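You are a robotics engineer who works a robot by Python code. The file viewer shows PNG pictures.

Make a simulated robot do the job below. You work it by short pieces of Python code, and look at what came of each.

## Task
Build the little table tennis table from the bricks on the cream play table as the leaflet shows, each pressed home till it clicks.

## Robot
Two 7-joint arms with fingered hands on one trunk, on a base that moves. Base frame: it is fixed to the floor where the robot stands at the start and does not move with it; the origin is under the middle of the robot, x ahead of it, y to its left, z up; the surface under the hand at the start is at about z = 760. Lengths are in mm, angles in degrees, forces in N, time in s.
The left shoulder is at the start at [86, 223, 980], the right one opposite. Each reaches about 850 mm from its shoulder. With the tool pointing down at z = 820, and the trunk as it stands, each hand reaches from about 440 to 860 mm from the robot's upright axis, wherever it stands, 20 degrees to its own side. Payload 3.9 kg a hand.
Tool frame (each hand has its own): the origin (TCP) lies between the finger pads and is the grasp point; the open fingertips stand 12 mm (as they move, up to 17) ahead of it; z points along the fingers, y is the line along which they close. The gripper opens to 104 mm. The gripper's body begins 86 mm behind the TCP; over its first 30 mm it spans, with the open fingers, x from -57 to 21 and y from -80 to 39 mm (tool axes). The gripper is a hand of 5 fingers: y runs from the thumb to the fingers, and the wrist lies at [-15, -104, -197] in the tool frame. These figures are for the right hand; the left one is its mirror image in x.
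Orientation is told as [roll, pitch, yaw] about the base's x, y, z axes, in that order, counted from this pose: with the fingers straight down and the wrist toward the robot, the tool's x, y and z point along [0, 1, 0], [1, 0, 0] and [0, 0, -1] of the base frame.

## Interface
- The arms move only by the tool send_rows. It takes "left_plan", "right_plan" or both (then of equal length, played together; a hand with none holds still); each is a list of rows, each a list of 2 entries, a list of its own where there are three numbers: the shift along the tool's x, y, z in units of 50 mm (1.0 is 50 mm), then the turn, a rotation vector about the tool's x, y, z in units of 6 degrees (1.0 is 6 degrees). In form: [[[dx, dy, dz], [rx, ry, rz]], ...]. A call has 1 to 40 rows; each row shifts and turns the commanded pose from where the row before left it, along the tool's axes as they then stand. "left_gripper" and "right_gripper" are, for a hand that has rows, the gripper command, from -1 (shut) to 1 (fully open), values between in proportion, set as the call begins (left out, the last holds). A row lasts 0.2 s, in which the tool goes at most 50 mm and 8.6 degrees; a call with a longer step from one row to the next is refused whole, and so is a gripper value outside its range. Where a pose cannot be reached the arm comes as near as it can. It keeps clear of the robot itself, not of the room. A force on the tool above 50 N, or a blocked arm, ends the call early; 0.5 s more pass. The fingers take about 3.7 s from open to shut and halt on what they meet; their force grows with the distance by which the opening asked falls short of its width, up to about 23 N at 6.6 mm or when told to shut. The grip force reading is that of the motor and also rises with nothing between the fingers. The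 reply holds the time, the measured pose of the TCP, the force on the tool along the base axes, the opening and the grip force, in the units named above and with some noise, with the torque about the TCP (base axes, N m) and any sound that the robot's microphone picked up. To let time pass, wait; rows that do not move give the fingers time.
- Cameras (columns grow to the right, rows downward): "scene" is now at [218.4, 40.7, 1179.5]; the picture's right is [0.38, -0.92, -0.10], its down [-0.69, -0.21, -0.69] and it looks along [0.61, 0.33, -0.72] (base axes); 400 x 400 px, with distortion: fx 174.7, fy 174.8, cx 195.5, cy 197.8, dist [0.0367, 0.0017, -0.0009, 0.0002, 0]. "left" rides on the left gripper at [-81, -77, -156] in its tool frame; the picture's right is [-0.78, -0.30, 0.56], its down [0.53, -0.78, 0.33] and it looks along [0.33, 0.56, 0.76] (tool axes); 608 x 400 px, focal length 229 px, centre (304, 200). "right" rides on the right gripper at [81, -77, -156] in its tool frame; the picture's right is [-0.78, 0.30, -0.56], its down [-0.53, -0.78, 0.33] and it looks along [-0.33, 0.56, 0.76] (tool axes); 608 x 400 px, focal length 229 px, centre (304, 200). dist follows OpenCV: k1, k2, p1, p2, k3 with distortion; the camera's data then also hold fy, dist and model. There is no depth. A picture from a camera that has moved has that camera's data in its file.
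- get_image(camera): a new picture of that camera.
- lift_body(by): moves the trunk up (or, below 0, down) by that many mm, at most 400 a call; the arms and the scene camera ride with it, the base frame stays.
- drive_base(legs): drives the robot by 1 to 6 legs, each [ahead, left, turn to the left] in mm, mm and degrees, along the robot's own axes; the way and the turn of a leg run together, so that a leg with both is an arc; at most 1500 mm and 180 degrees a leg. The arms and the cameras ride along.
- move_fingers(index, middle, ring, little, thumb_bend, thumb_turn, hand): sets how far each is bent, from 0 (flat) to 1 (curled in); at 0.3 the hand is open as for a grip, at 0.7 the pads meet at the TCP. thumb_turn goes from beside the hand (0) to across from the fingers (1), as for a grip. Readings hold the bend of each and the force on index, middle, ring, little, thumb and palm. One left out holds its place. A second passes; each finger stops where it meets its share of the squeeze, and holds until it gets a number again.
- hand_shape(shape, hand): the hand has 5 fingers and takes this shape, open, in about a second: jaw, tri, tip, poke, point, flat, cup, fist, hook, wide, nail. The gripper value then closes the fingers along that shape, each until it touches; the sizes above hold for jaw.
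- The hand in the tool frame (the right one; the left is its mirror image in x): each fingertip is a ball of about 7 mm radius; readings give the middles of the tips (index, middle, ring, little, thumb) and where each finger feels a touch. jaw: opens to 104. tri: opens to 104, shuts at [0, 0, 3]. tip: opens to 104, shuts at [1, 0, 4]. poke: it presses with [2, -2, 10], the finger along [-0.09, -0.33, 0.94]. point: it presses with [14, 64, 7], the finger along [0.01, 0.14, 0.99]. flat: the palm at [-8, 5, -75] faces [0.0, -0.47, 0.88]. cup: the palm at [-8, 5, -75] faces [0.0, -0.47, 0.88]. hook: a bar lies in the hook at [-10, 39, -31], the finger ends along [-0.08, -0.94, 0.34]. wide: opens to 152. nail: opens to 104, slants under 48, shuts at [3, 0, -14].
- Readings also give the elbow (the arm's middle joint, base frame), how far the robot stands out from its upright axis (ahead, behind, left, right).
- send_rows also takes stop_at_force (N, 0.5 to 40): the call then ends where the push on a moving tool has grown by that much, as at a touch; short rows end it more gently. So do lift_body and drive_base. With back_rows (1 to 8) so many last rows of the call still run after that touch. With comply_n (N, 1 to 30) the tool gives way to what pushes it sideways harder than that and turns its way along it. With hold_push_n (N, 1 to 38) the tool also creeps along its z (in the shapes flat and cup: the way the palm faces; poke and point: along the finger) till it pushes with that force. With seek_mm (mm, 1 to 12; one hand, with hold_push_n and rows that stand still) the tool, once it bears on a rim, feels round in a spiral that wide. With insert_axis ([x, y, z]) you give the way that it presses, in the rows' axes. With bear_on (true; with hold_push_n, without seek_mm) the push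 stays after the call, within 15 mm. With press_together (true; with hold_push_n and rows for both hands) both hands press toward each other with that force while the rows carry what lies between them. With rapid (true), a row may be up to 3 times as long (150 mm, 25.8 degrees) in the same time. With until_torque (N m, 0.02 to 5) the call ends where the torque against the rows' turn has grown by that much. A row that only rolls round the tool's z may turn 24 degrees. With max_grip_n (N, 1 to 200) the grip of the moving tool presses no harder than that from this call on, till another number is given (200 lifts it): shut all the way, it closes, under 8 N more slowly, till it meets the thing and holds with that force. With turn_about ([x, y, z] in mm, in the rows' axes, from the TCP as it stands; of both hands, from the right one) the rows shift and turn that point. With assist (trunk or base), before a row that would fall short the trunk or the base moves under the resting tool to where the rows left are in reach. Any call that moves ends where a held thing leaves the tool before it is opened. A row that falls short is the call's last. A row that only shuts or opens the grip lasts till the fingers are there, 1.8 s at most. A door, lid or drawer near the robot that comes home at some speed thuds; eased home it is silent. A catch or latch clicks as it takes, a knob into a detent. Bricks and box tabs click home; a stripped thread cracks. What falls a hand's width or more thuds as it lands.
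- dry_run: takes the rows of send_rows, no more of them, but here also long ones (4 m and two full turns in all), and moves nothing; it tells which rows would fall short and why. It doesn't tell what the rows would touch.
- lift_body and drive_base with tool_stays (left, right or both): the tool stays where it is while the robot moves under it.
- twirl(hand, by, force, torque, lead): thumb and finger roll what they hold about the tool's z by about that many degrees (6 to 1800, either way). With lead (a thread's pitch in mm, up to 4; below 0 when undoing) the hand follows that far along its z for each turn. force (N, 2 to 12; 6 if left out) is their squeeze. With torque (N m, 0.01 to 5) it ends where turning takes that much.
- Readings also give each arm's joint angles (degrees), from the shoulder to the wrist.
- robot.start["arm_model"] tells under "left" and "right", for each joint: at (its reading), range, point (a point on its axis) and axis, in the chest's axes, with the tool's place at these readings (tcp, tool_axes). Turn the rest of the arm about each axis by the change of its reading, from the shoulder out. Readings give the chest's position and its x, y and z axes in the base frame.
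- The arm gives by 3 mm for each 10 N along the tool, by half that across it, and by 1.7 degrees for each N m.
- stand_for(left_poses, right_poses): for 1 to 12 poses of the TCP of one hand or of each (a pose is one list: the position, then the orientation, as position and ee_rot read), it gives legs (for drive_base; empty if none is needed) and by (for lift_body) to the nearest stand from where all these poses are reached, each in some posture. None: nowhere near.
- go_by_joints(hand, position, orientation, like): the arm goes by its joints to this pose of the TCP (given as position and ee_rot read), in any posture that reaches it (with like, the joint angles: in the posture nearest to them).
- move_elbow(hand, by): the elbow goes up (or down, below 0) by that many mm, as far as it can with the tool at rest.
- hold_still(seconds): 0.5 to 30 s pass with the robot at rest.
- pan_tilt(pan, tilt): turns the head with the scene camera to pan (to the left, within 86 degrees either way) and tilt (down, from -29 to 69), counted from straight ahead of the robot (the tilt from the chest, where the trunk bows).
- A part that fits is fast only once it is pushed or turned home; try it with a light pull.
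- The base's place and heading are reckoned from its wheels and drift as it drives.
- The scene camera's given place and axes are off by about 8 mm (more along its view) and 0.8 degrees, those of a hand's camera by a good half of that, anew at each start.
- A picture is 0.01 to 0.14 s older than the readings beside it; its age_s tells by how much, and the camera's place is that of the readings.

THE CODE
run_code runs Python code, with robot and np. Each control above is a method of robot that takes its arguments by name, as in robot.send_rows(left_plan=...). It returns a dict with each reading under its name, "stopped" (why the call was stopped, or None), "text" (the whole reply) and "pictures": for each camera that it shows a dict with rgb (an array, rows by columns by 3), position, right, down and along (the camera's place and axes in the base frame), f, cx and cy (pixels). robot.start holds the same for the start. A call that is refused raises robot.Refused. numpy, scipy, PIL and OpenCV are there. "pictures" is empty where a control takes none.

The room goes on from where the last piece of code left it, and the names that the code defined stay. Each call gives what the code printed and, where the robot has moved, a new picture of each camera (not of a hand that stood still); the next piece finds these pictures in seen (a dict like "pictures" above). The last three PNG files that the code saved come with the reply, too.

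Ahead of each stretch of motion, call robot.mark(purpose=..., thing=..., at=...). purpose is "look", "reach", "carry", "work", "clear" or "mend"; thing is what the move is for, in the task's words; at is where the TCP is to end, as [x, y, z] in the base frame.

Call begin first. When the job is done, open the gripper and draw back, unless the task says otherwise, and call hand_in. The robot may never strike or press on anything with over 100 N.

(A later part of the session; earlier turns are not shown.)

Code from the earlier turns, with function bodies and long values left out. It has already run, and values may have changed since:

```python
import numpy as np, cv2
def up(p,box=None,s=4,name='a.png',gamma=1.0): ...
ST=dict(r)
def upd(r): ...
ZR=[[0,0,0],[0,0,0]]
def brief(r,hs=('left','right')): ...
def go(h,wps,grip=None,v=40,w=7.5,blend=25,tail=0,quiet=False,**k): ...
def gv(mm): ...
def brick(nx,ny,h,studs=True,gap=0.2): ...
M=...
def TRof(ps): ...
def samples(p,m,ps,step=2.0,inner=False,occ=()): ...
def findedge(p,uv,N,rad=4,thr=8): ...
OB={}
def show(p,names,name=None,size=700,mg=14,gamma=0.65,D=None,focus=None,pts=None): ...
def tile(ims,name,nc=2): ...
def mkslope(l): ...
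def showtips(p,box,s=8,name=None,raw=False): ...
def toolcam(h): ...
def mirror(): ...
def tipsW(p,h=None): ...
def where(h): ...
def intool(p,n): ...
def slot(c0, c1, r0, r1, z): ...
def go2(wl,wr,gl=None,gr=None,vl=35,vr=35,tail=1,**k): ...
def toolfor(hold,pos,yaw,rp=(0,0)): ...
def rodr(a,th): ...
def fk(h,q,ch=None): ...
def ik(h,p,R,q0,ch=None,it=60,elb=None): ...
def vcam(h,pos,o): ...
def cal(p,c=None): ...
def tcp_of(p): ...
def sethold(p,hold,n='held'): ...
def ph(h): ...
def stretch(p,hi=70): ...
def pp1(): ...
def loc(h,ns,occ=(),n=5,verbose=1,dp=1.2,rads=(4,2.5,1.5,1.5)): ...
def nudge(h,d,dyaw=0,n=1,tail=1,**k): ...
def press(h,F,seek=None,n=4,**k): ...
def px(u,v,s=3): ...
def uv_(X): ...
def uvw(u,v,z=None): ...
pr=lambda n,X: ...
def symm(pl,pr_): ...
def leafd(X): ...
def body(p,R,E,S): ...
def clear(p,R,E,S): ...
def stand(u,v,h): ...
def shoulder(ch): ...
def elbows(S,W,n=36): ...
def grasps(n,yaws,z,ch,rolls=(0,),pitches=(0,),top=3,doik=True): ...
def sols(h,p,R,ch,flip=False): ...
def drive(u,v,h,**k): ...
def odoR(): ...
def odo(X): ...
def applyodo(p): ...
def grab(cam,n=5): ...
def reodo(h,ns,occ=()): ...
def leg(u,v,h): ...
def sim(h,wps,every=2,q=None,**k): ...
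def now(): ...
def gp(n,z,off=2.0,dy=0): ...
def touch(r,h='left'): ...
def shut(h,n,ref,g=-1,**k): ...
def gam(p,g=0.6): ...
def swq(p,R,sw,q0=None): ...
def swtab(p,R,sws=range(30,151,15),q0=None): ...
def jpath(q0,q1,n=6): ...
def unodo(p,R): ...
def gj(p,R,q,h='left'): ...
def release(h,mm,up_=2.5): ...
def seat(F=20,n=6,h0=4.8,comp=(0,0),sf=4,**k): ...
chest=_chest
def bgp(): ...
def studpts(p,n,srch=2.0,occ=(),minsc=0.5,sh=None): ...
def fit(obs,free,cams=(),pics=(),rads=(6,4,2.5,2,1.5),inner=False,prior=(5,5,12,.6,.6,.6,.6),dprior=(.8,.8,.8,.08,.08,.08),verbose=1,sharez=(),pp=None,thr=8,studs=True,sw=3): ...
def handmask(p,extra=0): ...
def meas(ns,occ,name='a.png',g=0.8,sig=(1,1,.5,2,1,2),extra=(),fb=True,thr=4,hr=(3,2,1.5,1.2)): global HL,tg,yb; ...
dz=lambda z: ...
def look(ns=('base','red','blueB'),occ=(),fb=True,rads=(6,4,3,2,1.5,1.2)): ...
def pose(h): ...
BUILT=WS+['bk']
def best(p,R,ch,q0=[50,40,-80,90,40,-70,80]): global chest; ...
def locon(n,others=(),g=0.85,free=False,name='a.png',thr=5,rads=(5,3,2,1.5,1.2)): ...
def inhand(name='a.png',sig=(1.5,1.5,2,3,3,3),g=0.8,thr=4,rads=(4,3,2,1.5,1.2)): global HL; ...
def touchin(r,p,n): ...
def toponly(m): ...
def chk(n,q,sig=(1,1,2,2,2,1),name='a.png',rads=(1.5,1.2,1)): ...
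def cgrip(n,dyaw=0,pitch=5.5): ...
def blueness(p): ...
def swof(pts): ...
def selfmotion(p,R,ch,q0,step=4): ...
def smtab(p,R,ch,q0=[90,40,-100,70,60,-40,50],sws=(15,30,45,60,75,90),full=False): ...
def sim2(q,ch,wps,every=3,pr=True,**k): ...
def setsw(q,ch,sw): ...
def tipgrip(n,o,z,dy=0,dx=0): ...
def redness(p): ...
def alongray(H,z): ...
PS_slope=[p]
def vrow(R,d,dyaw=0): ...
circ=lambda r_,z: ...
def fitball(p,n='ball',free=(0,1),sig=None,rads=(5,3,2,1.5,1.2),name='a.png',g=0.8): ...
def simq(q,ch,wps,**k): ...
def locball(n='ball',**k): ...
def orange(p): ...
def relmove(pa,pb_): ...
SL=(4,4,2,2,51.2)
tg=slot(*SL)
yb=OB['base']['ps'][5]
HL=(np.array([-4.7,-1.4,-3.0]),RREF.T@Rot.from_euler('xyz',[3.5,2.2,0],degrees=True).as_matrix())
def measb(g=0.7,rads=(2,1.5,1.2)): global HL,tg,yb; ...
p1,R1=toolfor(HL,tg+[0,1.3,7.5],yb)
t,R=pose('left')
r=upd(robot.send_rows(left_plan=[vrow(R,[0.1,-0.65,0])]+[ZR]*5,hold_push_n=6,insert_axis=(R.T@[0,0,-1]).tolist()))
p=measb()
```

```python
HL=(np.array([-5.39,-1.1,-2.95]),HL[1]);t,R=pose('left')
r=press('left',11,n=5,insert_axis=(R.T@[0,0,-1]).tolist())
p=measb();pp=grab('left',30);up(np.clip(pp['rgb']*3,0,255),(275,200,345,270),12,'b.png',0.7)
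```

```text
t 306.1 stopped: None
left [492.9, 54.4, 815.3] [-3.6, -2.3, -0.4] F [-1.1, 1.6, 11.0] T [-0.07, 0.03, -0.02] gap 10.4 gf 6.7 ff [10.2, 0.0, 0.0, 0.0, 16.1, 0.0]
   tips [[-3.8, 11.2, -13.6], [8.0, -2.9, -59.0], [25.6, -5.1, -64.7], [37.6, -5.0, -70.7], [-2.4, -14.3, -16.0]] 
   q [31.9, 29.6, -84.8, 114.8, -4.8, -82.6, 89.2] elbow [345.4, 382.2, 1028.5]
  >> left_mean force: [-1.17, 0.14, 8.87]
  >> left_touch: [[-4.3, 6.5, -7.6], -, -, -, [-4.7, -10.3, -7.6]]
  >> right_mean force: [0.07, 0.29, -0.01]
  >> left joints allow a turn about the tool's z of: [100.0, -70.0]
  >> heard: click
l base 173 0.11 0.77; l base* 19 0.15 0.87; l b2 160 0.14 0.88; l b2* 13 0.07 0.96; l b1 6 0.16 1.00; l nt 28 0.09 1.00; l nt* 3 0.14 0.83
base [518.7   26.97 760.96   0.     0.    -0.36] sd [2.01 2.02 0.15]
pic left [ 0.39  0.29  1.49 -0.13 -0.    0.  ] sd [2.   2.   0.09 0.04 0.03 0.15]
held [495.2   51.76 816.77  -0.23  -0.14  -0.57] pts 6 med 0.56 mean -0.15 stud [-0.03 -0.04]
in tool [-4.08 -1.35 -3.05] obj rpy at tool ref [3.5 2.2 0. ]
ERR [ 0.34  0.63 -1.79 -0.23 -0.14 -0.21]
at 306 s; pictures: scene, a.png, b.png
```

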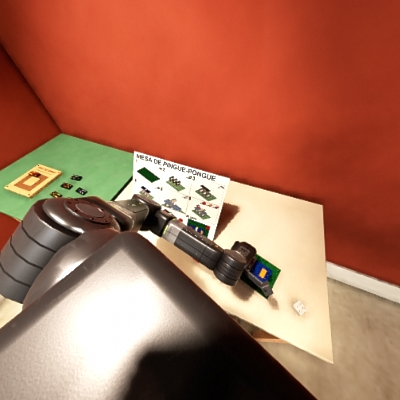

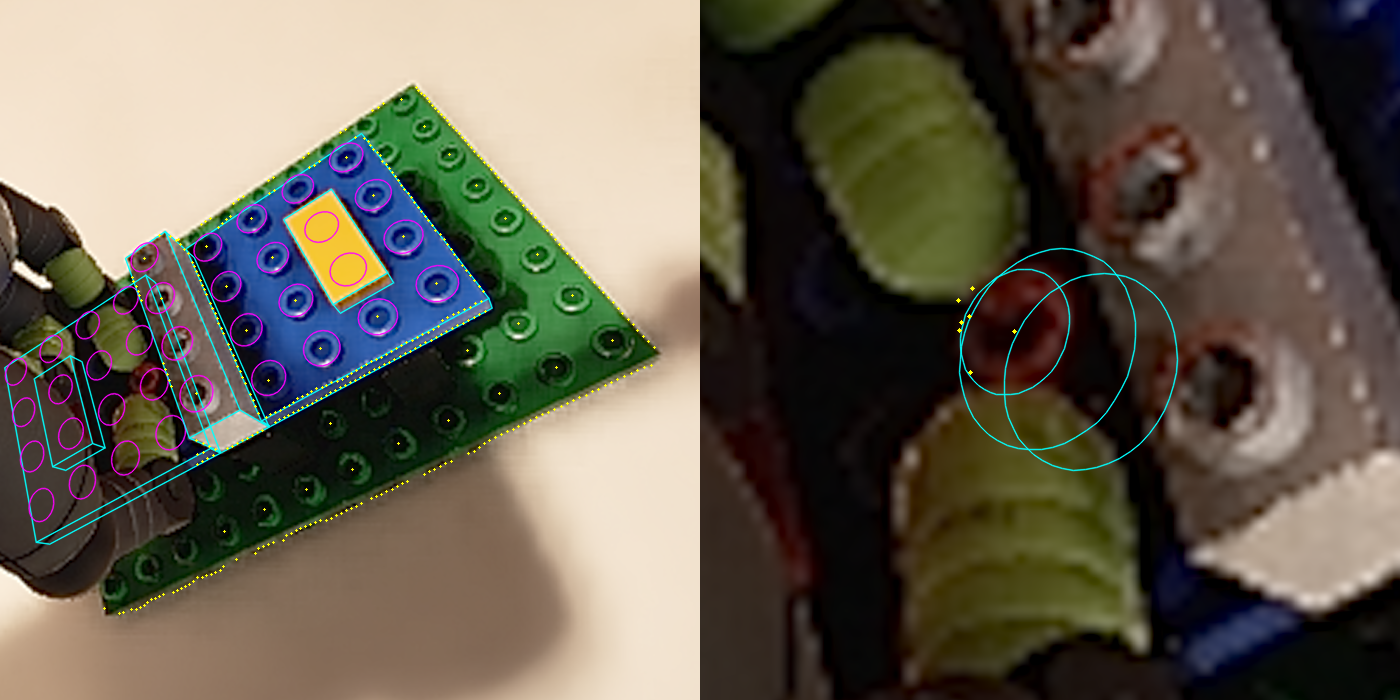

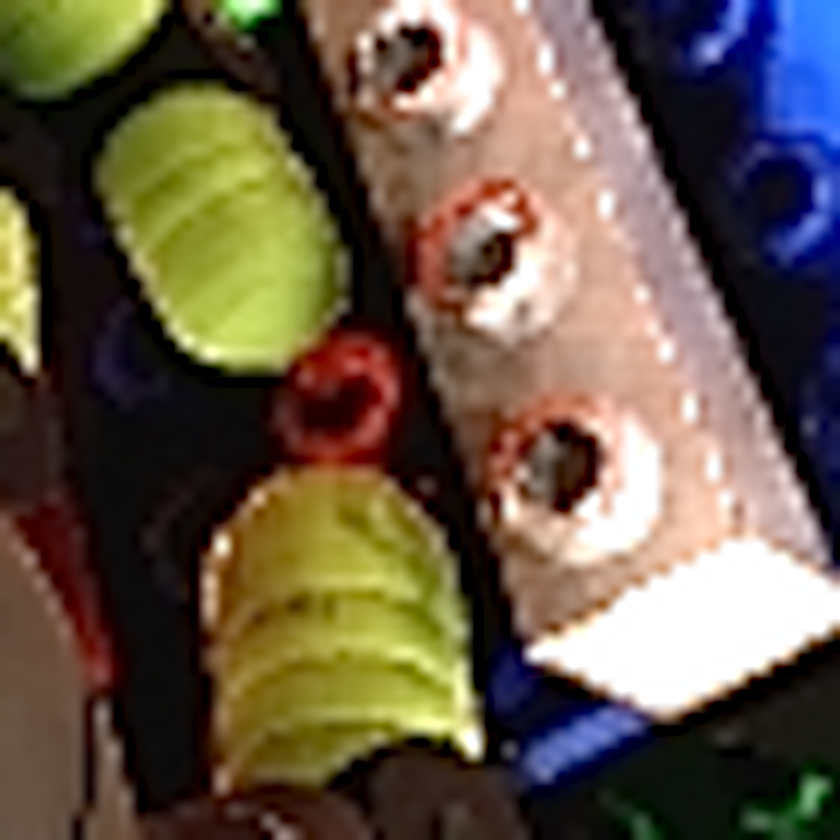

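```python
OB['bl']=dict(m=M['ball'],ps=np.r_[slot(*SL),0,0,yb],slot=SL);BUILT.append('bl')
t,R=pose('left');ch=chest();print(OB['clear']['ps'],OB['slope']['ps'],M['slope']['V'])
oc=(0,0,-19);pc=OB['clear']['ps'][:3]+[4,1,17]
q1=sim2(ST['left_joint angles'],ch,[(t+[0,3,45],None),(t+[0,-40,65],(0,0,-4)),(pc+[0,30,95],oc),(pc+[0,0,40],oc),(pc,oc)],every=4)
sc=slot(10,11,6,7,17);os_=(0,0,-90.4)
q2=sim2(q1,ch,[(pc+[0,0,50],oc),(sc+[0,-10,70],os_),(sc,os_)],every=4)
osl=(0,0,2.5);psl=OB['slope']['ps'][:3]+[4,8,17]
for osl in [(0,0,2.5),(10,0,2.5),(0,-5,2.5)]:
  q3=sim2(q2,ch,[(sc+[0,0,90],os_),(np.array([470,100,880]),(0,0,-25)),(psl+[-5,-10,70],osl),(psl,osl)],every=6)
q4=sim2(q3,ch,[(psl+[-5,-10,70],osl),(np.array([470,100,890]),(0,0,-25)),(sc+[0,0,100],os_),(sc+[0,0,19],os_)],every=6)
```

```text
[ 489.98261689 -158.65396904  760.95866907    0.            0.          -19.25601115] [411.97987513 216.59186756 760.95866907   0.           0.          92.53917922] [[-15.8 -15.8   0. ]
 [ 15.8 -15.8   0. ]
 [ 15.8 -15.8  19.2]
 [  0.  -15.8  19.2]
 [-15.8 -15.8   6.4]
 [-15.8  15.8   0. ]
 [ 15.8  15.8   0. ]
 [ 15.8  15.8  19.2]
 [  0.   15.8  19.2]
 [-15.8  15.8   6.4]]
0 [493. -81. 830.] [ 33.  30. -84. 117.  -4. -85.  88.] err 0 0 sw 124 el [ 444.  275. 1035.] wr [ 392.  -23. 1021.] clear [104. 391.]
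4 [ 464. -178.  876.] [ 40.  12. -84. 111.   5. -94.  78.] err 0 0 sw 129 el [ 463.  169. 1035.] wr [ 377. -119. 1073.] clear [139. 417.]
8 [ 433. -284.  820.] [ 40.  -4. -89.  86.   4. -80.  75.] err 0 0 sw 131 el [ 431.   81. 1030.] wr [ 356. -212. 1017.] clear [164. 449.]
10 [ 432. -287.  778.] [ 37.  -5. -91.  78.   2. -73.  77.] err 0 0 sw 131 el [ 418.   78. 1022.] wr [ 355. -215.  975.] clear [172. 450.]
  min clear [104. 391.] margin 18 err 0 rows 11
0 [ 432. -287.  793.] [ 38.  -5. -90.  81.   2. -75.  76.] err 0 0 sw 131 el [ 422.   78. 1025.] wr [ 355. -215.  990.] clear [169. 450.]
4 [ 459. -267.  835.] [ 47.   5. -90.  92.  16. -66.  58.] err 0 0 sw 120 el [ 477.  122. 1056.] wr [ 411. -173. 1033.] clear [137. 425.]
8 [ 496. -239.  846.] [ 59.  14. -96.  91.  46. -43.  23.] err 0 0 sw 102 el [ 528.  159. 1115.] wr [ 498. -134. 1043.] clear [122. 374.]
12 [ 528. -213.  829.] [  66.   15. -102.   79.   89.  -34.  -31.] err 0 0 sw 90 el [ 544.  161. 1145.] wr [ 572. -116. 1026.] clear [ 96. 330.]
14 [ 530. -206.  784.] [  60.   14. -102.   72.   91.  -32.  -39.] err 0 0 sw 92 el [ 530.  157. 1118.] wr [ 574. -110.  982.] clear [ 84. 328.]
  min clear [ 84. 328.] margin 18 err 0 rows 15
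0 [ 530. -206.  799.] [  62.   15. -102.   75.   90.  -33.  -36.] err 0 0 sw 91 el [ 535.  160. 1128.] wr [ 574. -110.  997.] clear [ 87. 329.]
6 [ 509. -135.  877.] [  66.   33. -101.  110.   42.  -42.   32.] err 0 0 sw 92 el [ 542.  259. 1160.] wr [ 504.  -29. 1074.] clear [137. 360.]
12 [476. -14. 875.] [ 44.  48. -93. 133.   7. -74.  76.] err 0 0 sw 103 el [ 472.  353. 1112.] wr [ 401.   61. 1073.] clear [ 89. 406.]
18 [462. 102. 778.] [ 27.  57. -95. 124. -15. -71. 102.] err 0 0 sw 89 el [ 409.  410. 1106.] wr [363. 141. 975.] clear [ 22. 421.]
  min clear [ 22. 328.] margin 7 err 0 rows 19
0 [ 530. -206.  800.] [  62.   15. -102.   75.   90.  -33.  -36.] err 0 0 sw 91 el [ 535.  160. 1128.] wr [ 574. -110.  997.] clear [ 87. 329.]
6 [ 509. -133.  877.] [  65.   33. -101.  111.   42.  -42.   33.] err 0 0 sw 92 el [ 541.  261. 1159.] wr [ 503.  -28. 1074.] clear [137. 361.]
12 [475. -10. 874.] [ 44.  47. -93. 133.   6. -77.  76.] err 0 0 sw 104 el [ 472.  349. 1109.] wr [ 397.   58. 1073.] clear [ 89. 408.]
18 [462. 102. 778.] [ 29.  51. -98. 124. -12. -85.  96.] err 0 0 sw 101 el [ 421.  382. 1085.] wr [355. 107. 975.] clear [ 22. 424.]
  min clear [ 22. 328.] margin 8 err 0 rows 19
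0 [ 530. -206.  800.] [  62.   15. -102.   75.   90.  -33.  -36.] err 0 0 sw 91 el [ 535.  160. 1128.] wr [ 574. -110.  997.] clear [ 87. 329.]
6 [ 509. -134.  877.] [  66.   33. -101.  110.   42.  -42.   32.] err 0 0 sw 92 el [ 542.  259. 1160.] wr [ 504.  -29. 1074.] clear [137. 360.]
12 [475. -13. 875.] [ 44.  48. -93. 133.   5. -74.  76.] err 0 0 sw 104 el [ 470.  354. 1111.] wr [ 398.   62. 1071.] clear [ 89. 407.]
18 [462. 102. 778.] [ 24.  57. -96. 124. -24. -73. 106.] err 0 0 sw 90 el [ 402.  410. 1101.] wr [347. 145. 965.] clear [ 26. 428.]
  min clear [ 26. 328.] margin 7 err 0 rows 19
0 [460. 100. 794.] [ 25.  57. -96. 127. -23. -75. 104.] err 0 0 sw 91 el [ 403.  413. 1105.] wr [345. 143. 981.] clear [ 35. 429.]
6 [483. -45. 890.] [ 49.  45. -92. 131.  14. -70.  67.] err 0 0 sw 103 el [ 489.  333. 1118.] wr [ 421.   40. 1087.] clear [106. 400.]
12 [ 518. -164.  886.] [  72.   28. -104.  103.   60.  -36.   13.] err 0 0 sw 87 el [ 556.  226. 1183.] wr [ 533.  -59. 1083.] clear [124. 346.]
17 [ 530. -206.  803.] [  66.   14. -107.   76.   94.  -29.  -36.] err 0 0 sw 85 el [ 543.  155. 1144.] wr [ 574. -110. 1001.] clear [ 89. 328.]
  min clear [ 35. 328.] margin 6 err 0 rows 18
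at 306 s; pictures: none, as the robot has not moved
```

```python
robot.mark(purpose='clear',thing='orange round 1x1 (ball)',at=unodo(t+[0,-20,60],R)[0].tolist())
r=upd(robot.send_rows(left_plan=[vrow(R,[0,0,2]),vrow(R,[0,0,.5]),vrow(R,[0,0.3,1]),vrow(R,[0,1,3]),vrow(R,[0,1.5,10]),vrow(R,[0,0,18]),vrow(R,[0,-6,17]),vrow(R,[0,-10,8])],left_gripper=gv(20)));brief(r,['left'])
q=look(['base','b2','b1','nt'],occ=BUILT,rads=(5,3,2,1.5,1.2));show(q,['b1','b2','nt','bl','rt','yt'],'b.png',D=q['D'],focus=['base'])
robot.mark(purpose='reach',thing='white 2x2 brick',at=unodo(pc,R)[0].tolist())
r=upd(robot.hand_shape(shape='tip',hand='left'))
r=go('left',[(pc+[0,45,90],oc),(pc+[0,0,38],oc)],grip=gv(50),v=28,tail=2,max_grip_n=200);now()
OB['clear']['ps'][:2]+=[4,1]
q=locon('clear',others=[],free=True,g=1.3,thr=3,rads=(6,4,3,2,1.5,1.2));up(q,(270,190,380,300),8,'c.png')
```

```text
t 308.2 stopped: None
left [491.8, 40.0, 867.9] [-3.3, -2.2, -0.3] F [-0.1, 0.5, -1.1] T [0.0, 0.02, -0.03] gap 20.8 gf 0.0 ff [0.1, 0.0, 0.0, 0.0, 0.0, 0.0]
   tips [[-3.0, 18.0, -13.9], [7.8, -3.5, -48.2], [25.9, -6.6, -56.3], [36.9, -8.4, -62.0], [-2.4, -18.3, -14.7]] 
   q [35.2, 27.1, -82.2, 121.7, -0.3, -92.5, 86.2] elbow [364.3, 369.6, 1037.8]
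  >> left joints allow a turn about the tool's z of: [90.0, -30.0]
l base 141 0.08 0.81; l base* 28 0.18 0.84; l b2 126 0.19 0.87; l b2* 13 0.14 0.85; l b1 22 0.16 1.00; l b1* 2 0.11 1.00; l nt 29 0.19 0.97; l nt* 4 0.31 0.88
base [518.    29.05 760.96   0.     0.    -0.43] sd [2.01 2.03 0.15]
pic left [ 0.25  0.23  1.52 -0.12 -0.08  0.  ] sd [2.   2.   0.13 0.04 0.04 0.15]
t 311.8 stopped: None
left [490.2, -159.5, 816.1] [0.0, 0.0, -19.1] F [-0.4, -1.2, -0.3] T [-0.01, 0.01, 0.02] gap 49.7 gf 0.1 ff [0.1, 0.0, 0.0, 0.0, 0.1, 0.0]
   tips [[-0.9, 31.9, 4.5], [8.7, -4.4, -46.5], [25.0, -6.9, -55.3], [35.4, -7.6, -62.3], [-0.6, -32.7, 3.0]] 
   q [39.1, -4.2, -88.7, 85.6, 3.4, -79.5, 74.7] elbow [387.2, 193.2, 1026.9]
  >> left_mean force: [0.25, -0.11, -0.17]
  >> right_mean force: [0.1, -0.12, 0.29]
  >> left joints allow a turn about the tool's z of: [70.0, -20.0]
tcp [ 492.3 -156.7  815.9] [  0.1   0.1 -19.2] uv [ 431. -286.  816.] elbow uv [ 431.   82. 1027.] clear [163. 451.] chest z 1277.7
l clear 38 0.09 0.89; l clear* 3 0.08 0.83
clear [ 494.74 -158.86  760.96    0.      0.    -20.09] sd [2.56 2.57 0.49]
pic left [ 0.03  0.03  0.75  0.01 -0.    0.  ] sd [2.5  2.5  0.65 0.1  0.1  0.25]
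tips in part frame [[28.8, 0.9, 51.1], [-35.8, 0.1, 52.7]]
at 312 s; pictures: scene, left, b.png, a.png, c.png
```

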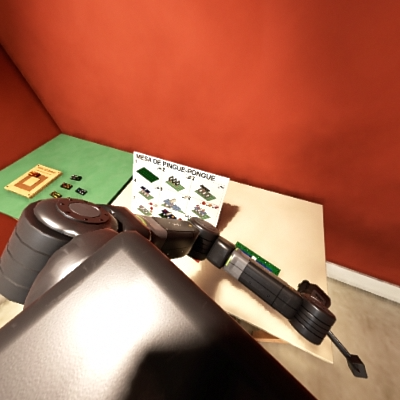

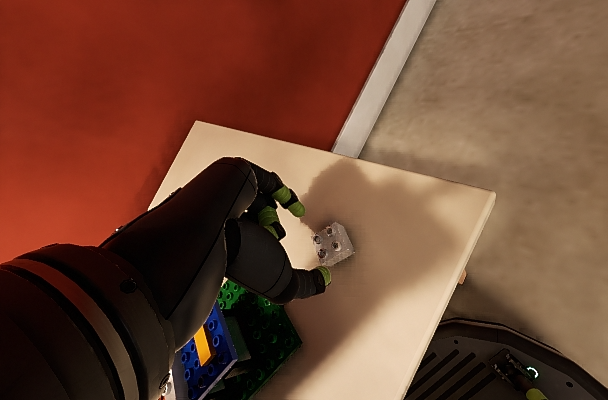

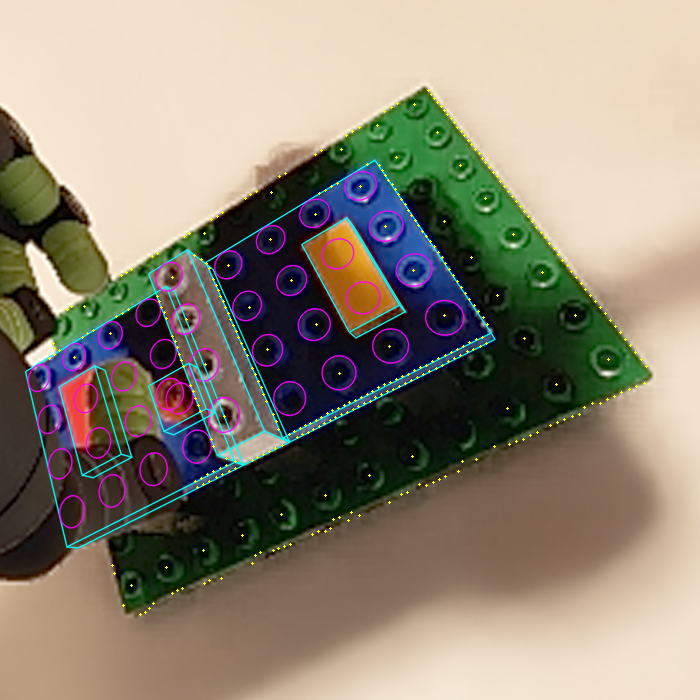

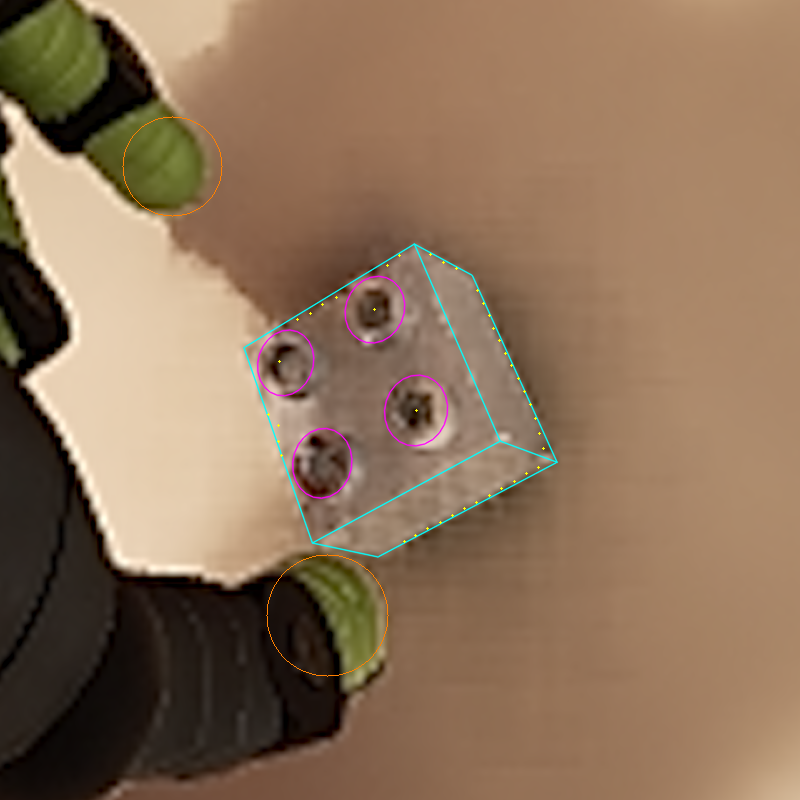

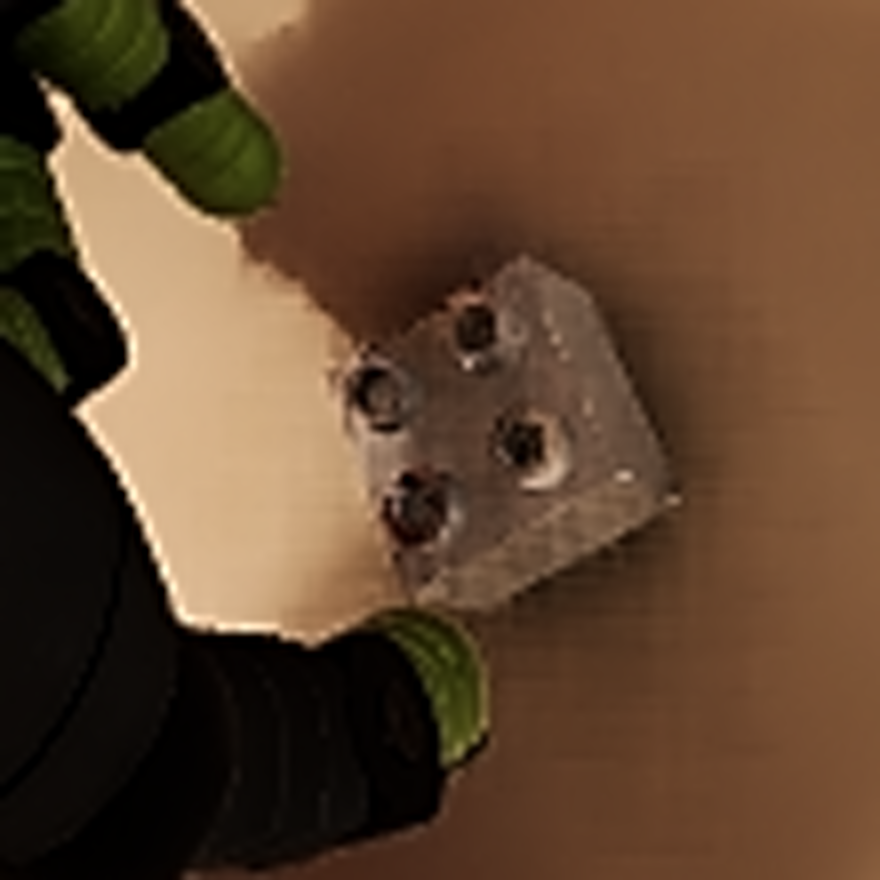

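```python
oc=(0,-1,OB['clear']['ps'][5]);pc=tipgrip('clear',oc,14,dx=1.0)
r=go('left',[(pc,oc)],v=16,grip=gv(43),tail=1,quiet=True)
q=locon('clear',free=True,g=1.0,thr=3,rads=(4,3,2,1.5,1.2),name='b.png');tb,Rb=TRof(OB['clear']['ps']);tt=(tipsW(q)[[0,4]]-tb)@Rb
if 12.5<tt[:,2].mean()<15.5 and abs(tt[:,1].mean())<2.5:
    r=upd(robot.send_rows(left_plan=[ZR],left_gripper=-1));brief(r,['left'])
    q=locon('clear',free=True,g=1.0,thr=3,rads=(4,3,2,1.5,1.2));print(touchin(r,q,'clear'))
```

```text
l clear 35 0.17 0.91; l clear* 4 0.14 1.00
clear [ 496.65 -159.37  760.96    0.      0.    -19.72] sd [2.55 2.56 0.44]
pic left [ 0.04  0.05  1.84  0.01 -0.    0.  ] sd [2.5  2.5  0.53 0.1  0.1  0.25]
tips in part frame [[29.5, 0.6, 14.1], [-28.5, 0.7, 13.5]]
t 315.0 stopped: None
left [494.3, -159.9, 777.3] [0.0, -0.9, -19.6] F [0.6, 0.5, 0.3] T [-0.03, 0.0, 0.01] gap 22.9 gf 23.0 ff [22.7, 0.0, 0.0, 0.1, 22.6, 0.1]
   tips [[0.3, 19.4, 4.4], [8.9, -4.0, -54.0], [24.6, -6.9, -61.8], [36.2, -7.8, -67.3], [-0.3, -19.3, 2.7]] 
   q [37.5, -4.7, -91.2, 78.9, 0.8, -72.4, 76.9] elbow [377.5, 194.2, 1020.2]
  >> left_mean force: [0.0, 0.15, -0.06]
  >> left_touch: [[-0.2, 17.1, 3.7], -, -, -, [0.4, -15.4, 3.1]]
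  >> right_mean force: [0.01, 0.02, 0.08]
  >> left joints allow a turn about the tool's z of: [60.0, -20.0]
l clear 27 0.07 0.96; l clear* 2 0.38 0.50
clear [ 497.3  -160.04  760.96    0.      0.    -18.19] sd [2.55 2.57 0.48]
pic left [ 0.01  0.03  0.43 -0.02 -0.01  0.  ] sd [2.5  2.5  0.6  0.1  0.1  0.25]
tips in part frame [[18.9, 1.4, 11.8], [-19.8, 2.0, 12.9]]
[[16.6, 1.0, 12.5], None, None, None, [-15.9, 2.6, 12.5]]
at 315 s; pictures: scene, left, b.png, a.png
```

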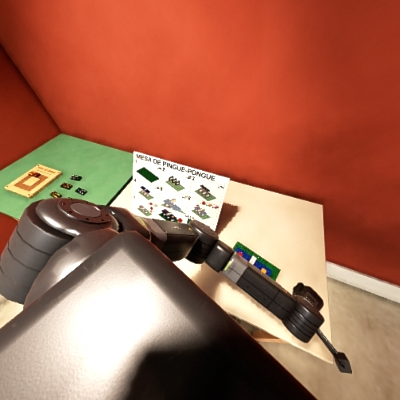

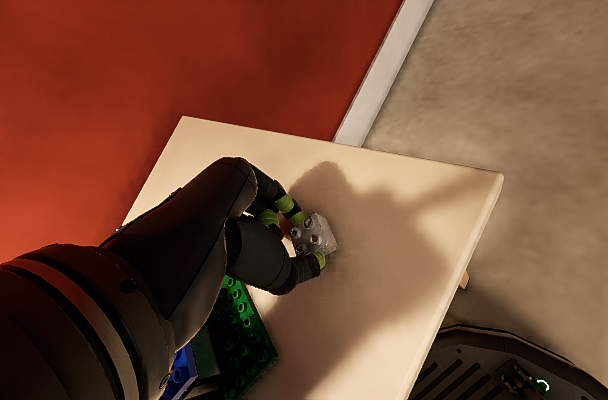

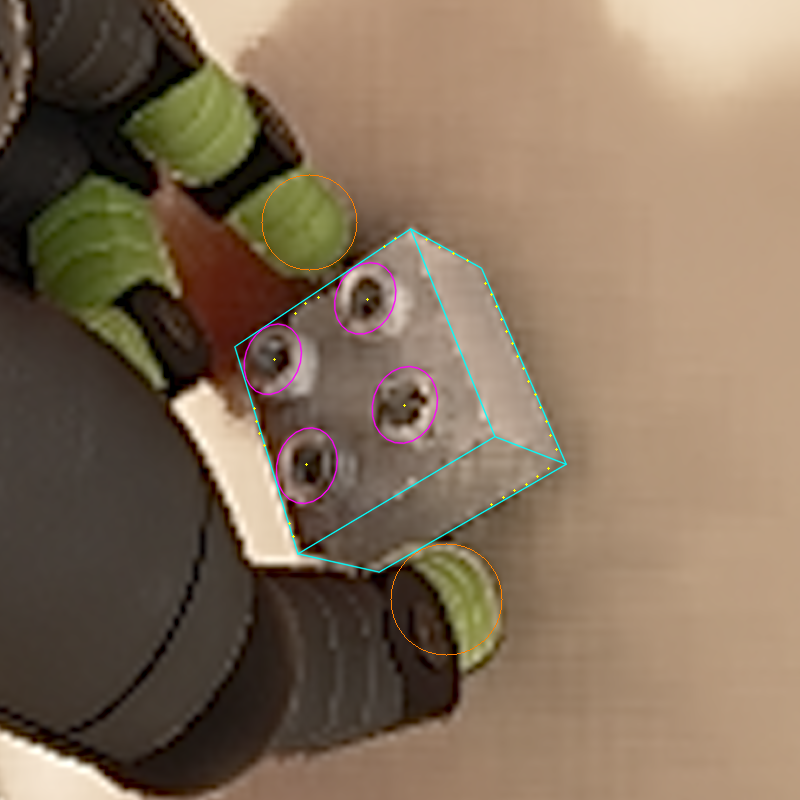

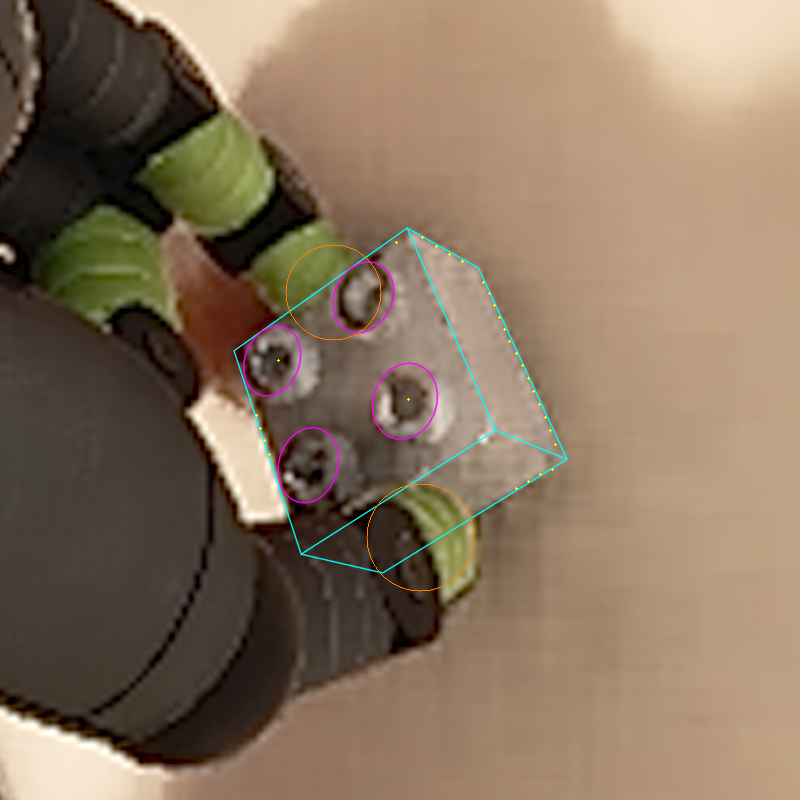

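```python
OB['held'].update(m=M['clear'],ps=OB['clear']['ps'].copy(),inner=False);HL=intool(q,'held');HL=alongray(HL,16.6);ph(HL)
SL=(10,11,6,7,0);DY=-90;tg=slot(*SL);yb=OB['base']['ps'][5];p1,R1=toolfor(HL,tg+[0,0,19],yb+DY);t,R=pose('left')
robot.mark(purpose='carry',thing='white 2x2 brick',at=unodo(p1-[0,0,19],R1)[0].tolist())
W=[(t+[0,0,35],None),(p1+[3,-25,35],R1),(p1,R1)];print(simq(ST['left_joint angles'],chest(),W))
r=go('left',W,v=25,tail=1);now()
p=meas(['base','b2'],BUILT,g=1.0,sig=(1.5,1.5,.5,3,2,3))
```

```text
in tool [-1.37  0.68 16.6 ] obj rpy at tool ref [0.1  0.97 1.75]
(array([  65.03212213,   15.45993537, -105.54829363,   75.67948538,   97.18138859,  -30.57518173,  -41.3087313 ]), 84, array([100,  19,  39,  54,  67,  39,  96]), 0, 20, 87)
t 318.5 stopped: None
left [566.6, -53.0, 805.7] [0.0, -1.3, -92.3] F [-0.4, 0.6, -0.3] T [0.01, -0.01, 0.02] gap 23.0 gf 22.4 ff [21.8, 0.0, 0.0, 0.0, 21.8, 0.0]
   tips [[0.3, 19.4, 4.4], [9.5, -2.8, -58.1], [24.4, -5.4, -65.9], [36.9, -4.2, -70.0], [1.2, -19.1, 3.1]] 
   q [64.1, 15.5, -103.6, 75.7, 95.5, -32.0, -41.2] elbow [472.1, 303.7, 1134.4]
  >> left_touch: [[0.0, 16.2, 4.1], -, -, -, [1.1, -14.7, 3.9]]
  >> left joints allow a turn about the tool's z of: [70.0, 0.0]
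tcp [568.8 -51.9 805. ] [  0.1  -1.1 -92.4] uv [ 533. -206.  805.] elbow uv [ 543.  164. 1134.] clear [ 82. 321.] chest z 1278.8
l base 224 0.07 0.89; l base* 6 0.15 1.00; l b2 108 0.34 0.74; l b2* 14 0.09 0.93
base [520.18  27.5  760.96   0.     0.    -0.46] sd [2.   2.   0.15]
pic left [ 0.66  0.15 -0.08 -0.06  0.17  0.  ] sd [2.   2.   0.07 0.04 0.02 0.15]
l held 29 0.08 0.97; l held* 3 0.05 1.00
held [568.23 -52.21 788.47   0.93   0.59 -92.42] sd [0.16 0.25 0.37 0.4  0.47 0.37]
in tool [-0.76  0.02 16.3 ] obj rpy at tool ref [ 1.04  1.77 -0.  ]
ERR [ 0.68  0.67 21.11  0.93  0.59 -1.97]
at 319 s; pictures: scene, left, a.png
```

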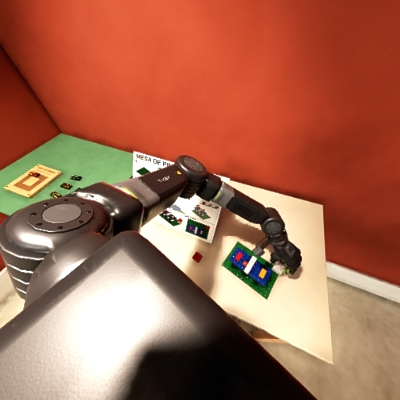

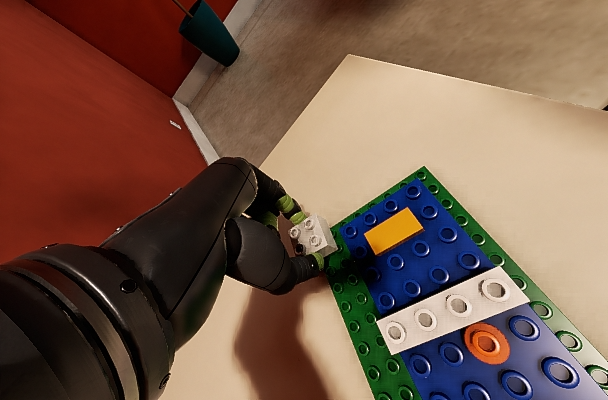

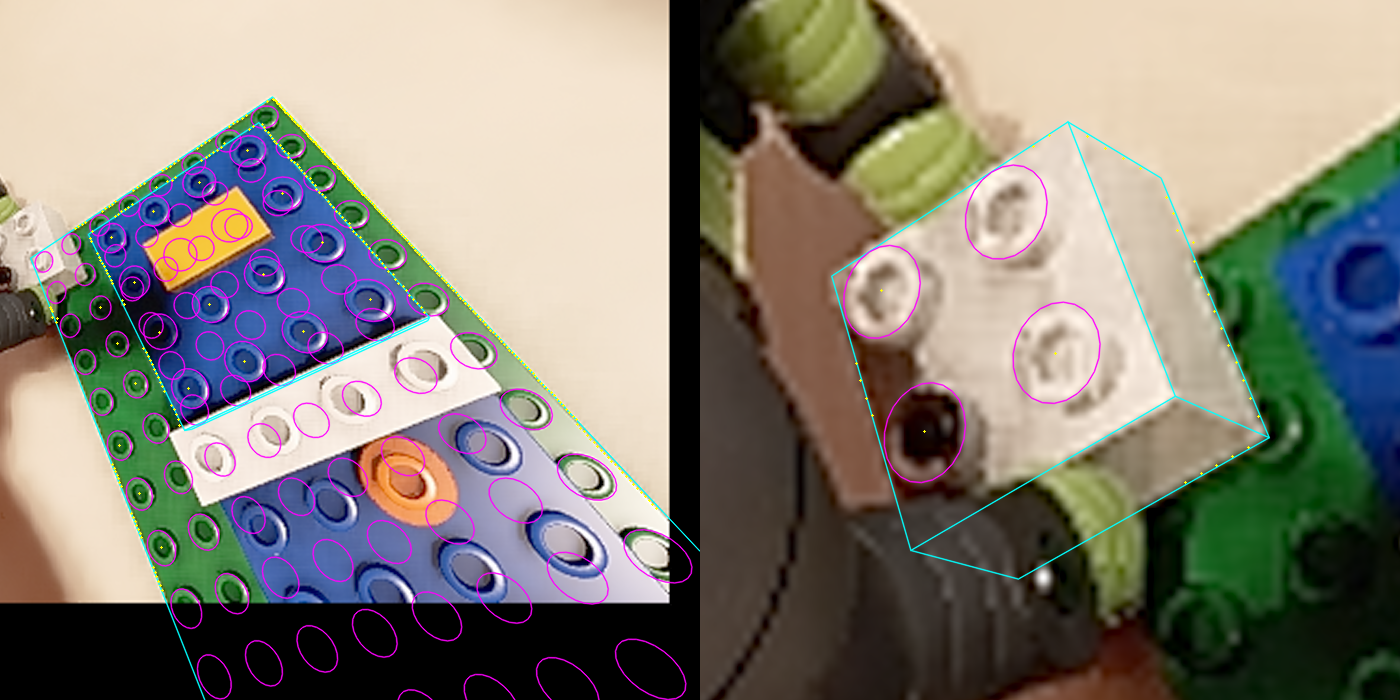

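```python
PCHK=[p]
p1,R1=toolfor(HL,tg+[0,0,6.5],yb+DY)
r=go('left',[(p1,R1)],v=7,tail=1,quiet=True);print(r['left_ft_force'],r['left_finger forces'],touch(r))
p=meas(['base','b2'],BUILT,g=1.0,sig=(1,1,.4,2,1,2))
```

```text
[0.7, -0.4, 0.2] [21.7, 0.0, 0.0, 0.0, 21.8, 0.1] [[0.6, 16.2, 4.4], None, None, None, [0.5, -15.1, 2.8]]
l base 231 0.08 0.90; l base* 2 0.11 1.00; l b2 112 0.31 0.72; l b2* 14 0.09 0.82
base [520.38  29.88 760.96   0.     0.    -0.47] sd [2.   2.   0.15]
pic left [ 0.8   0.2  -0.5  -0.01  0.17  0.  ] sd [2.   2.   0.06 0.04 0.02 0.15]
l held 29 0.09 0.97; l held* 3 0.01 1.00
held [567.32 -50.62 774.67   0.7   -0.2  -90.7 ] sd [0.15 0.22 0.32 0.38 0.43 0.37]
in tool [-0.8   0.03 16.08] obj rpy at tool ref [ 1.62  1.26 -0.11]
ERR [-0.4  -0.11  7.31  0.7  -0.2  -0.23]
at 320 s; pictures: scene, left, a.png
```

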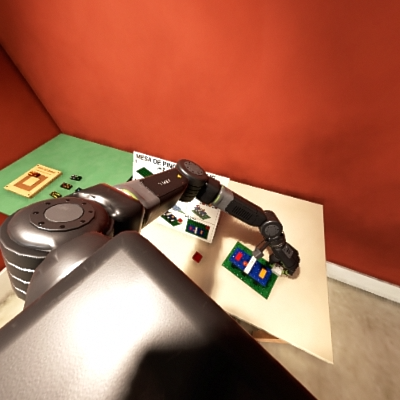

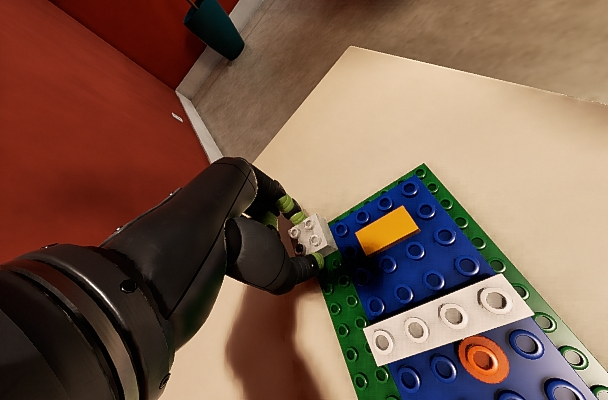

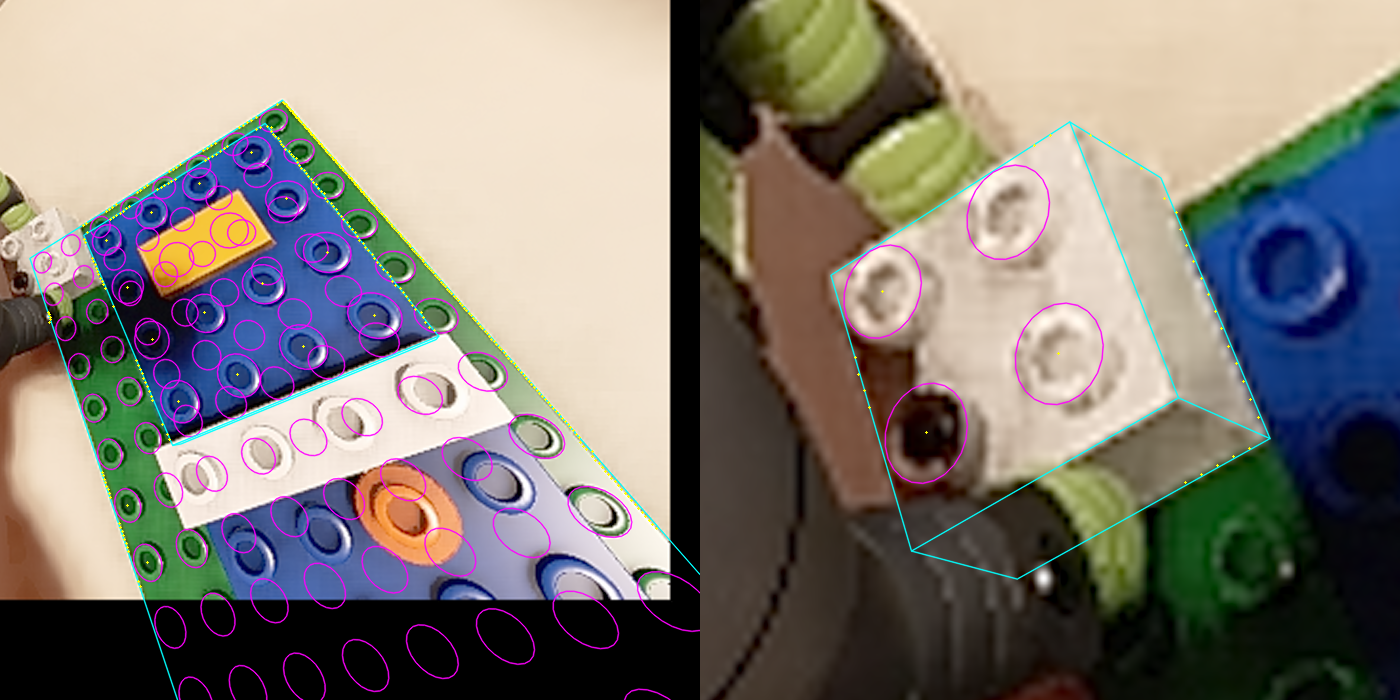

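```python
PCHK.append(p);t,R=pose('left');robot.mark(purpose='work',thing='white 2x2 brick',at=unodo(t-[0,0,7],R)[0].tolist())
r=upd(robot.send_rows(left_plan=[vrow(R,[0.2,0.2,-2.5])]+[ZR]*7,hold_push_n=20,insert_axis=(R.T@[0,0,-1]).tolist()));brief(r,['left'])
p=meas(['base','b2'],BUILT,g=1.0,sig=(1,1,.4,2,1,2))
```

```text
t 321.4 stopped: None
left [565.2, -55.0, 783.1] [-0.4, -1.4, -90.3] F [-2.1, 5.8, 19.1] T [0.22, -0.01, 0.01] gap 23.0 gf 22.9 ff [21.7, 0.1, 0.1, 0.1, 33.7, 0.1]
   tips [[0.3, 19.4, 4.4], [9.5, -2.8, -58.1], [24.4, -5.4, -65.9], [36.9, -4.2, -70.0], [1.2, -19.1, 3.1]] 
   q [60.7, 14.0, -102.5, 71.2, 95.8, -31.0, -43.1] elbow [463.3, 295.1, 1116.0]
  >> left_mean force: [-1.54, 4.67, 16.99]
  >> left_touch: [[0.2, 15.7, 4.0], -, -, -, [1.6, -17.2, 5.3]]
  >> right_mean force: [-0.32, 0.05, -0.18]
  >> left joints allow a turn about the tool's z of: [60.0, 0.0]
  >> heard: click
l base 239 0.07 0.91; l base* 3 0.09 1.00; l b2 115 0.23 0.81; l b2* 14 0.07 0.93
base [520.02  29.68 760.96   0.     0.    -0.41] sd [2.   2.   0.15]
pic left [ 0.9   0.16  0.22 -0.05  0.13  0.  ] sd [2.   2.   0.05 0.03 0.02 0.15]
l held 16 0.24 1.00; l held* 3 0.04 1.00
held [567.88 -51.04 766.51   1.02   0.24 -90.06] sd [0.27 0.25 0.34 0.59 0.46 0.42]
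in tool [-0.72 -0.03 15.68] obj rpy at tool ref [1.68 1.6  0.35]
ERR [ 0.43 -0.38 -0.84  1.02  0.24  0.34]
at 321 s; pictures: scene, left, a.png
```

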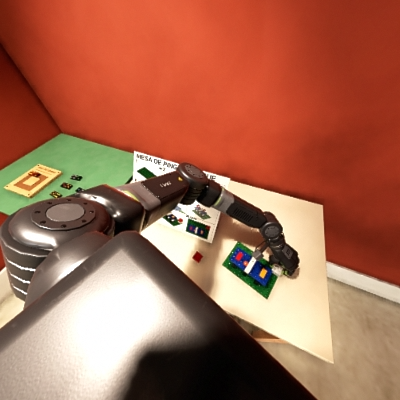

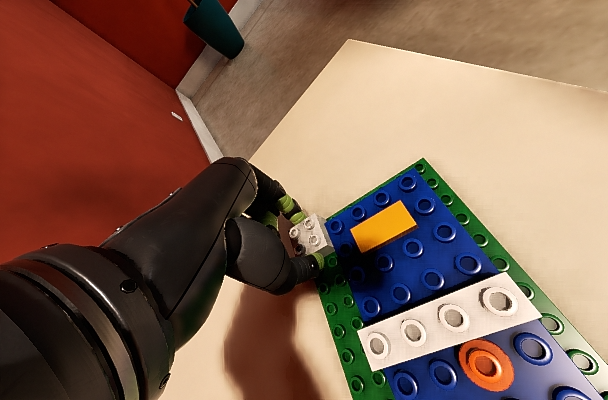

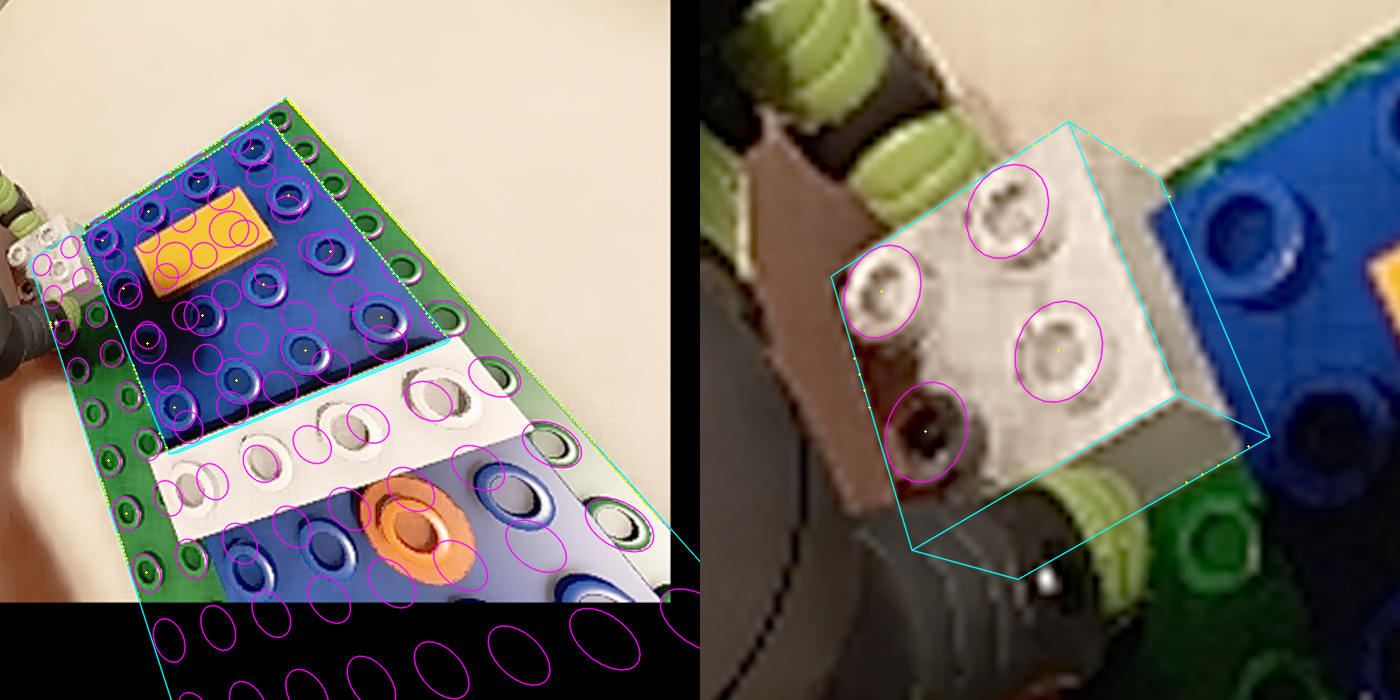

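```python
OB['wb']=dict(m=M['clear'],ps=np.r_[slot(*SL),0,0,yb],slot=SL);BUILT.append('wb')
pp=[dict(gam(p_,0.85),mask=None) for p_ in PS_slope[1:]]+[gam(PS_slope[0],0.85)];pp[-1]['mask']=handmask(PS_slope[0],3)
OB['slope']['ps'][:2]+=[5,0]
D=fit([(p_,'slope') for p_ in pp],{'slope':[0,1,5]},rads=(8,6,4,2.5,1.5),studs=False)
tile([show(p_,['slope'],D=D,mg=20) for p_ in pp],'a.png');print(uv_(OB['slope']['ps'][:3]))
```

```text
l slope 34 0.69 0.47; l slope 23 0.12 0.91
slope [419.09 218.86 760.96   0.     0.    92.94] sd [0.09 0.1  0.5 ]
[463.01392145  95.67099371 760.95866907]
at 321 s; pictures: a.png
```

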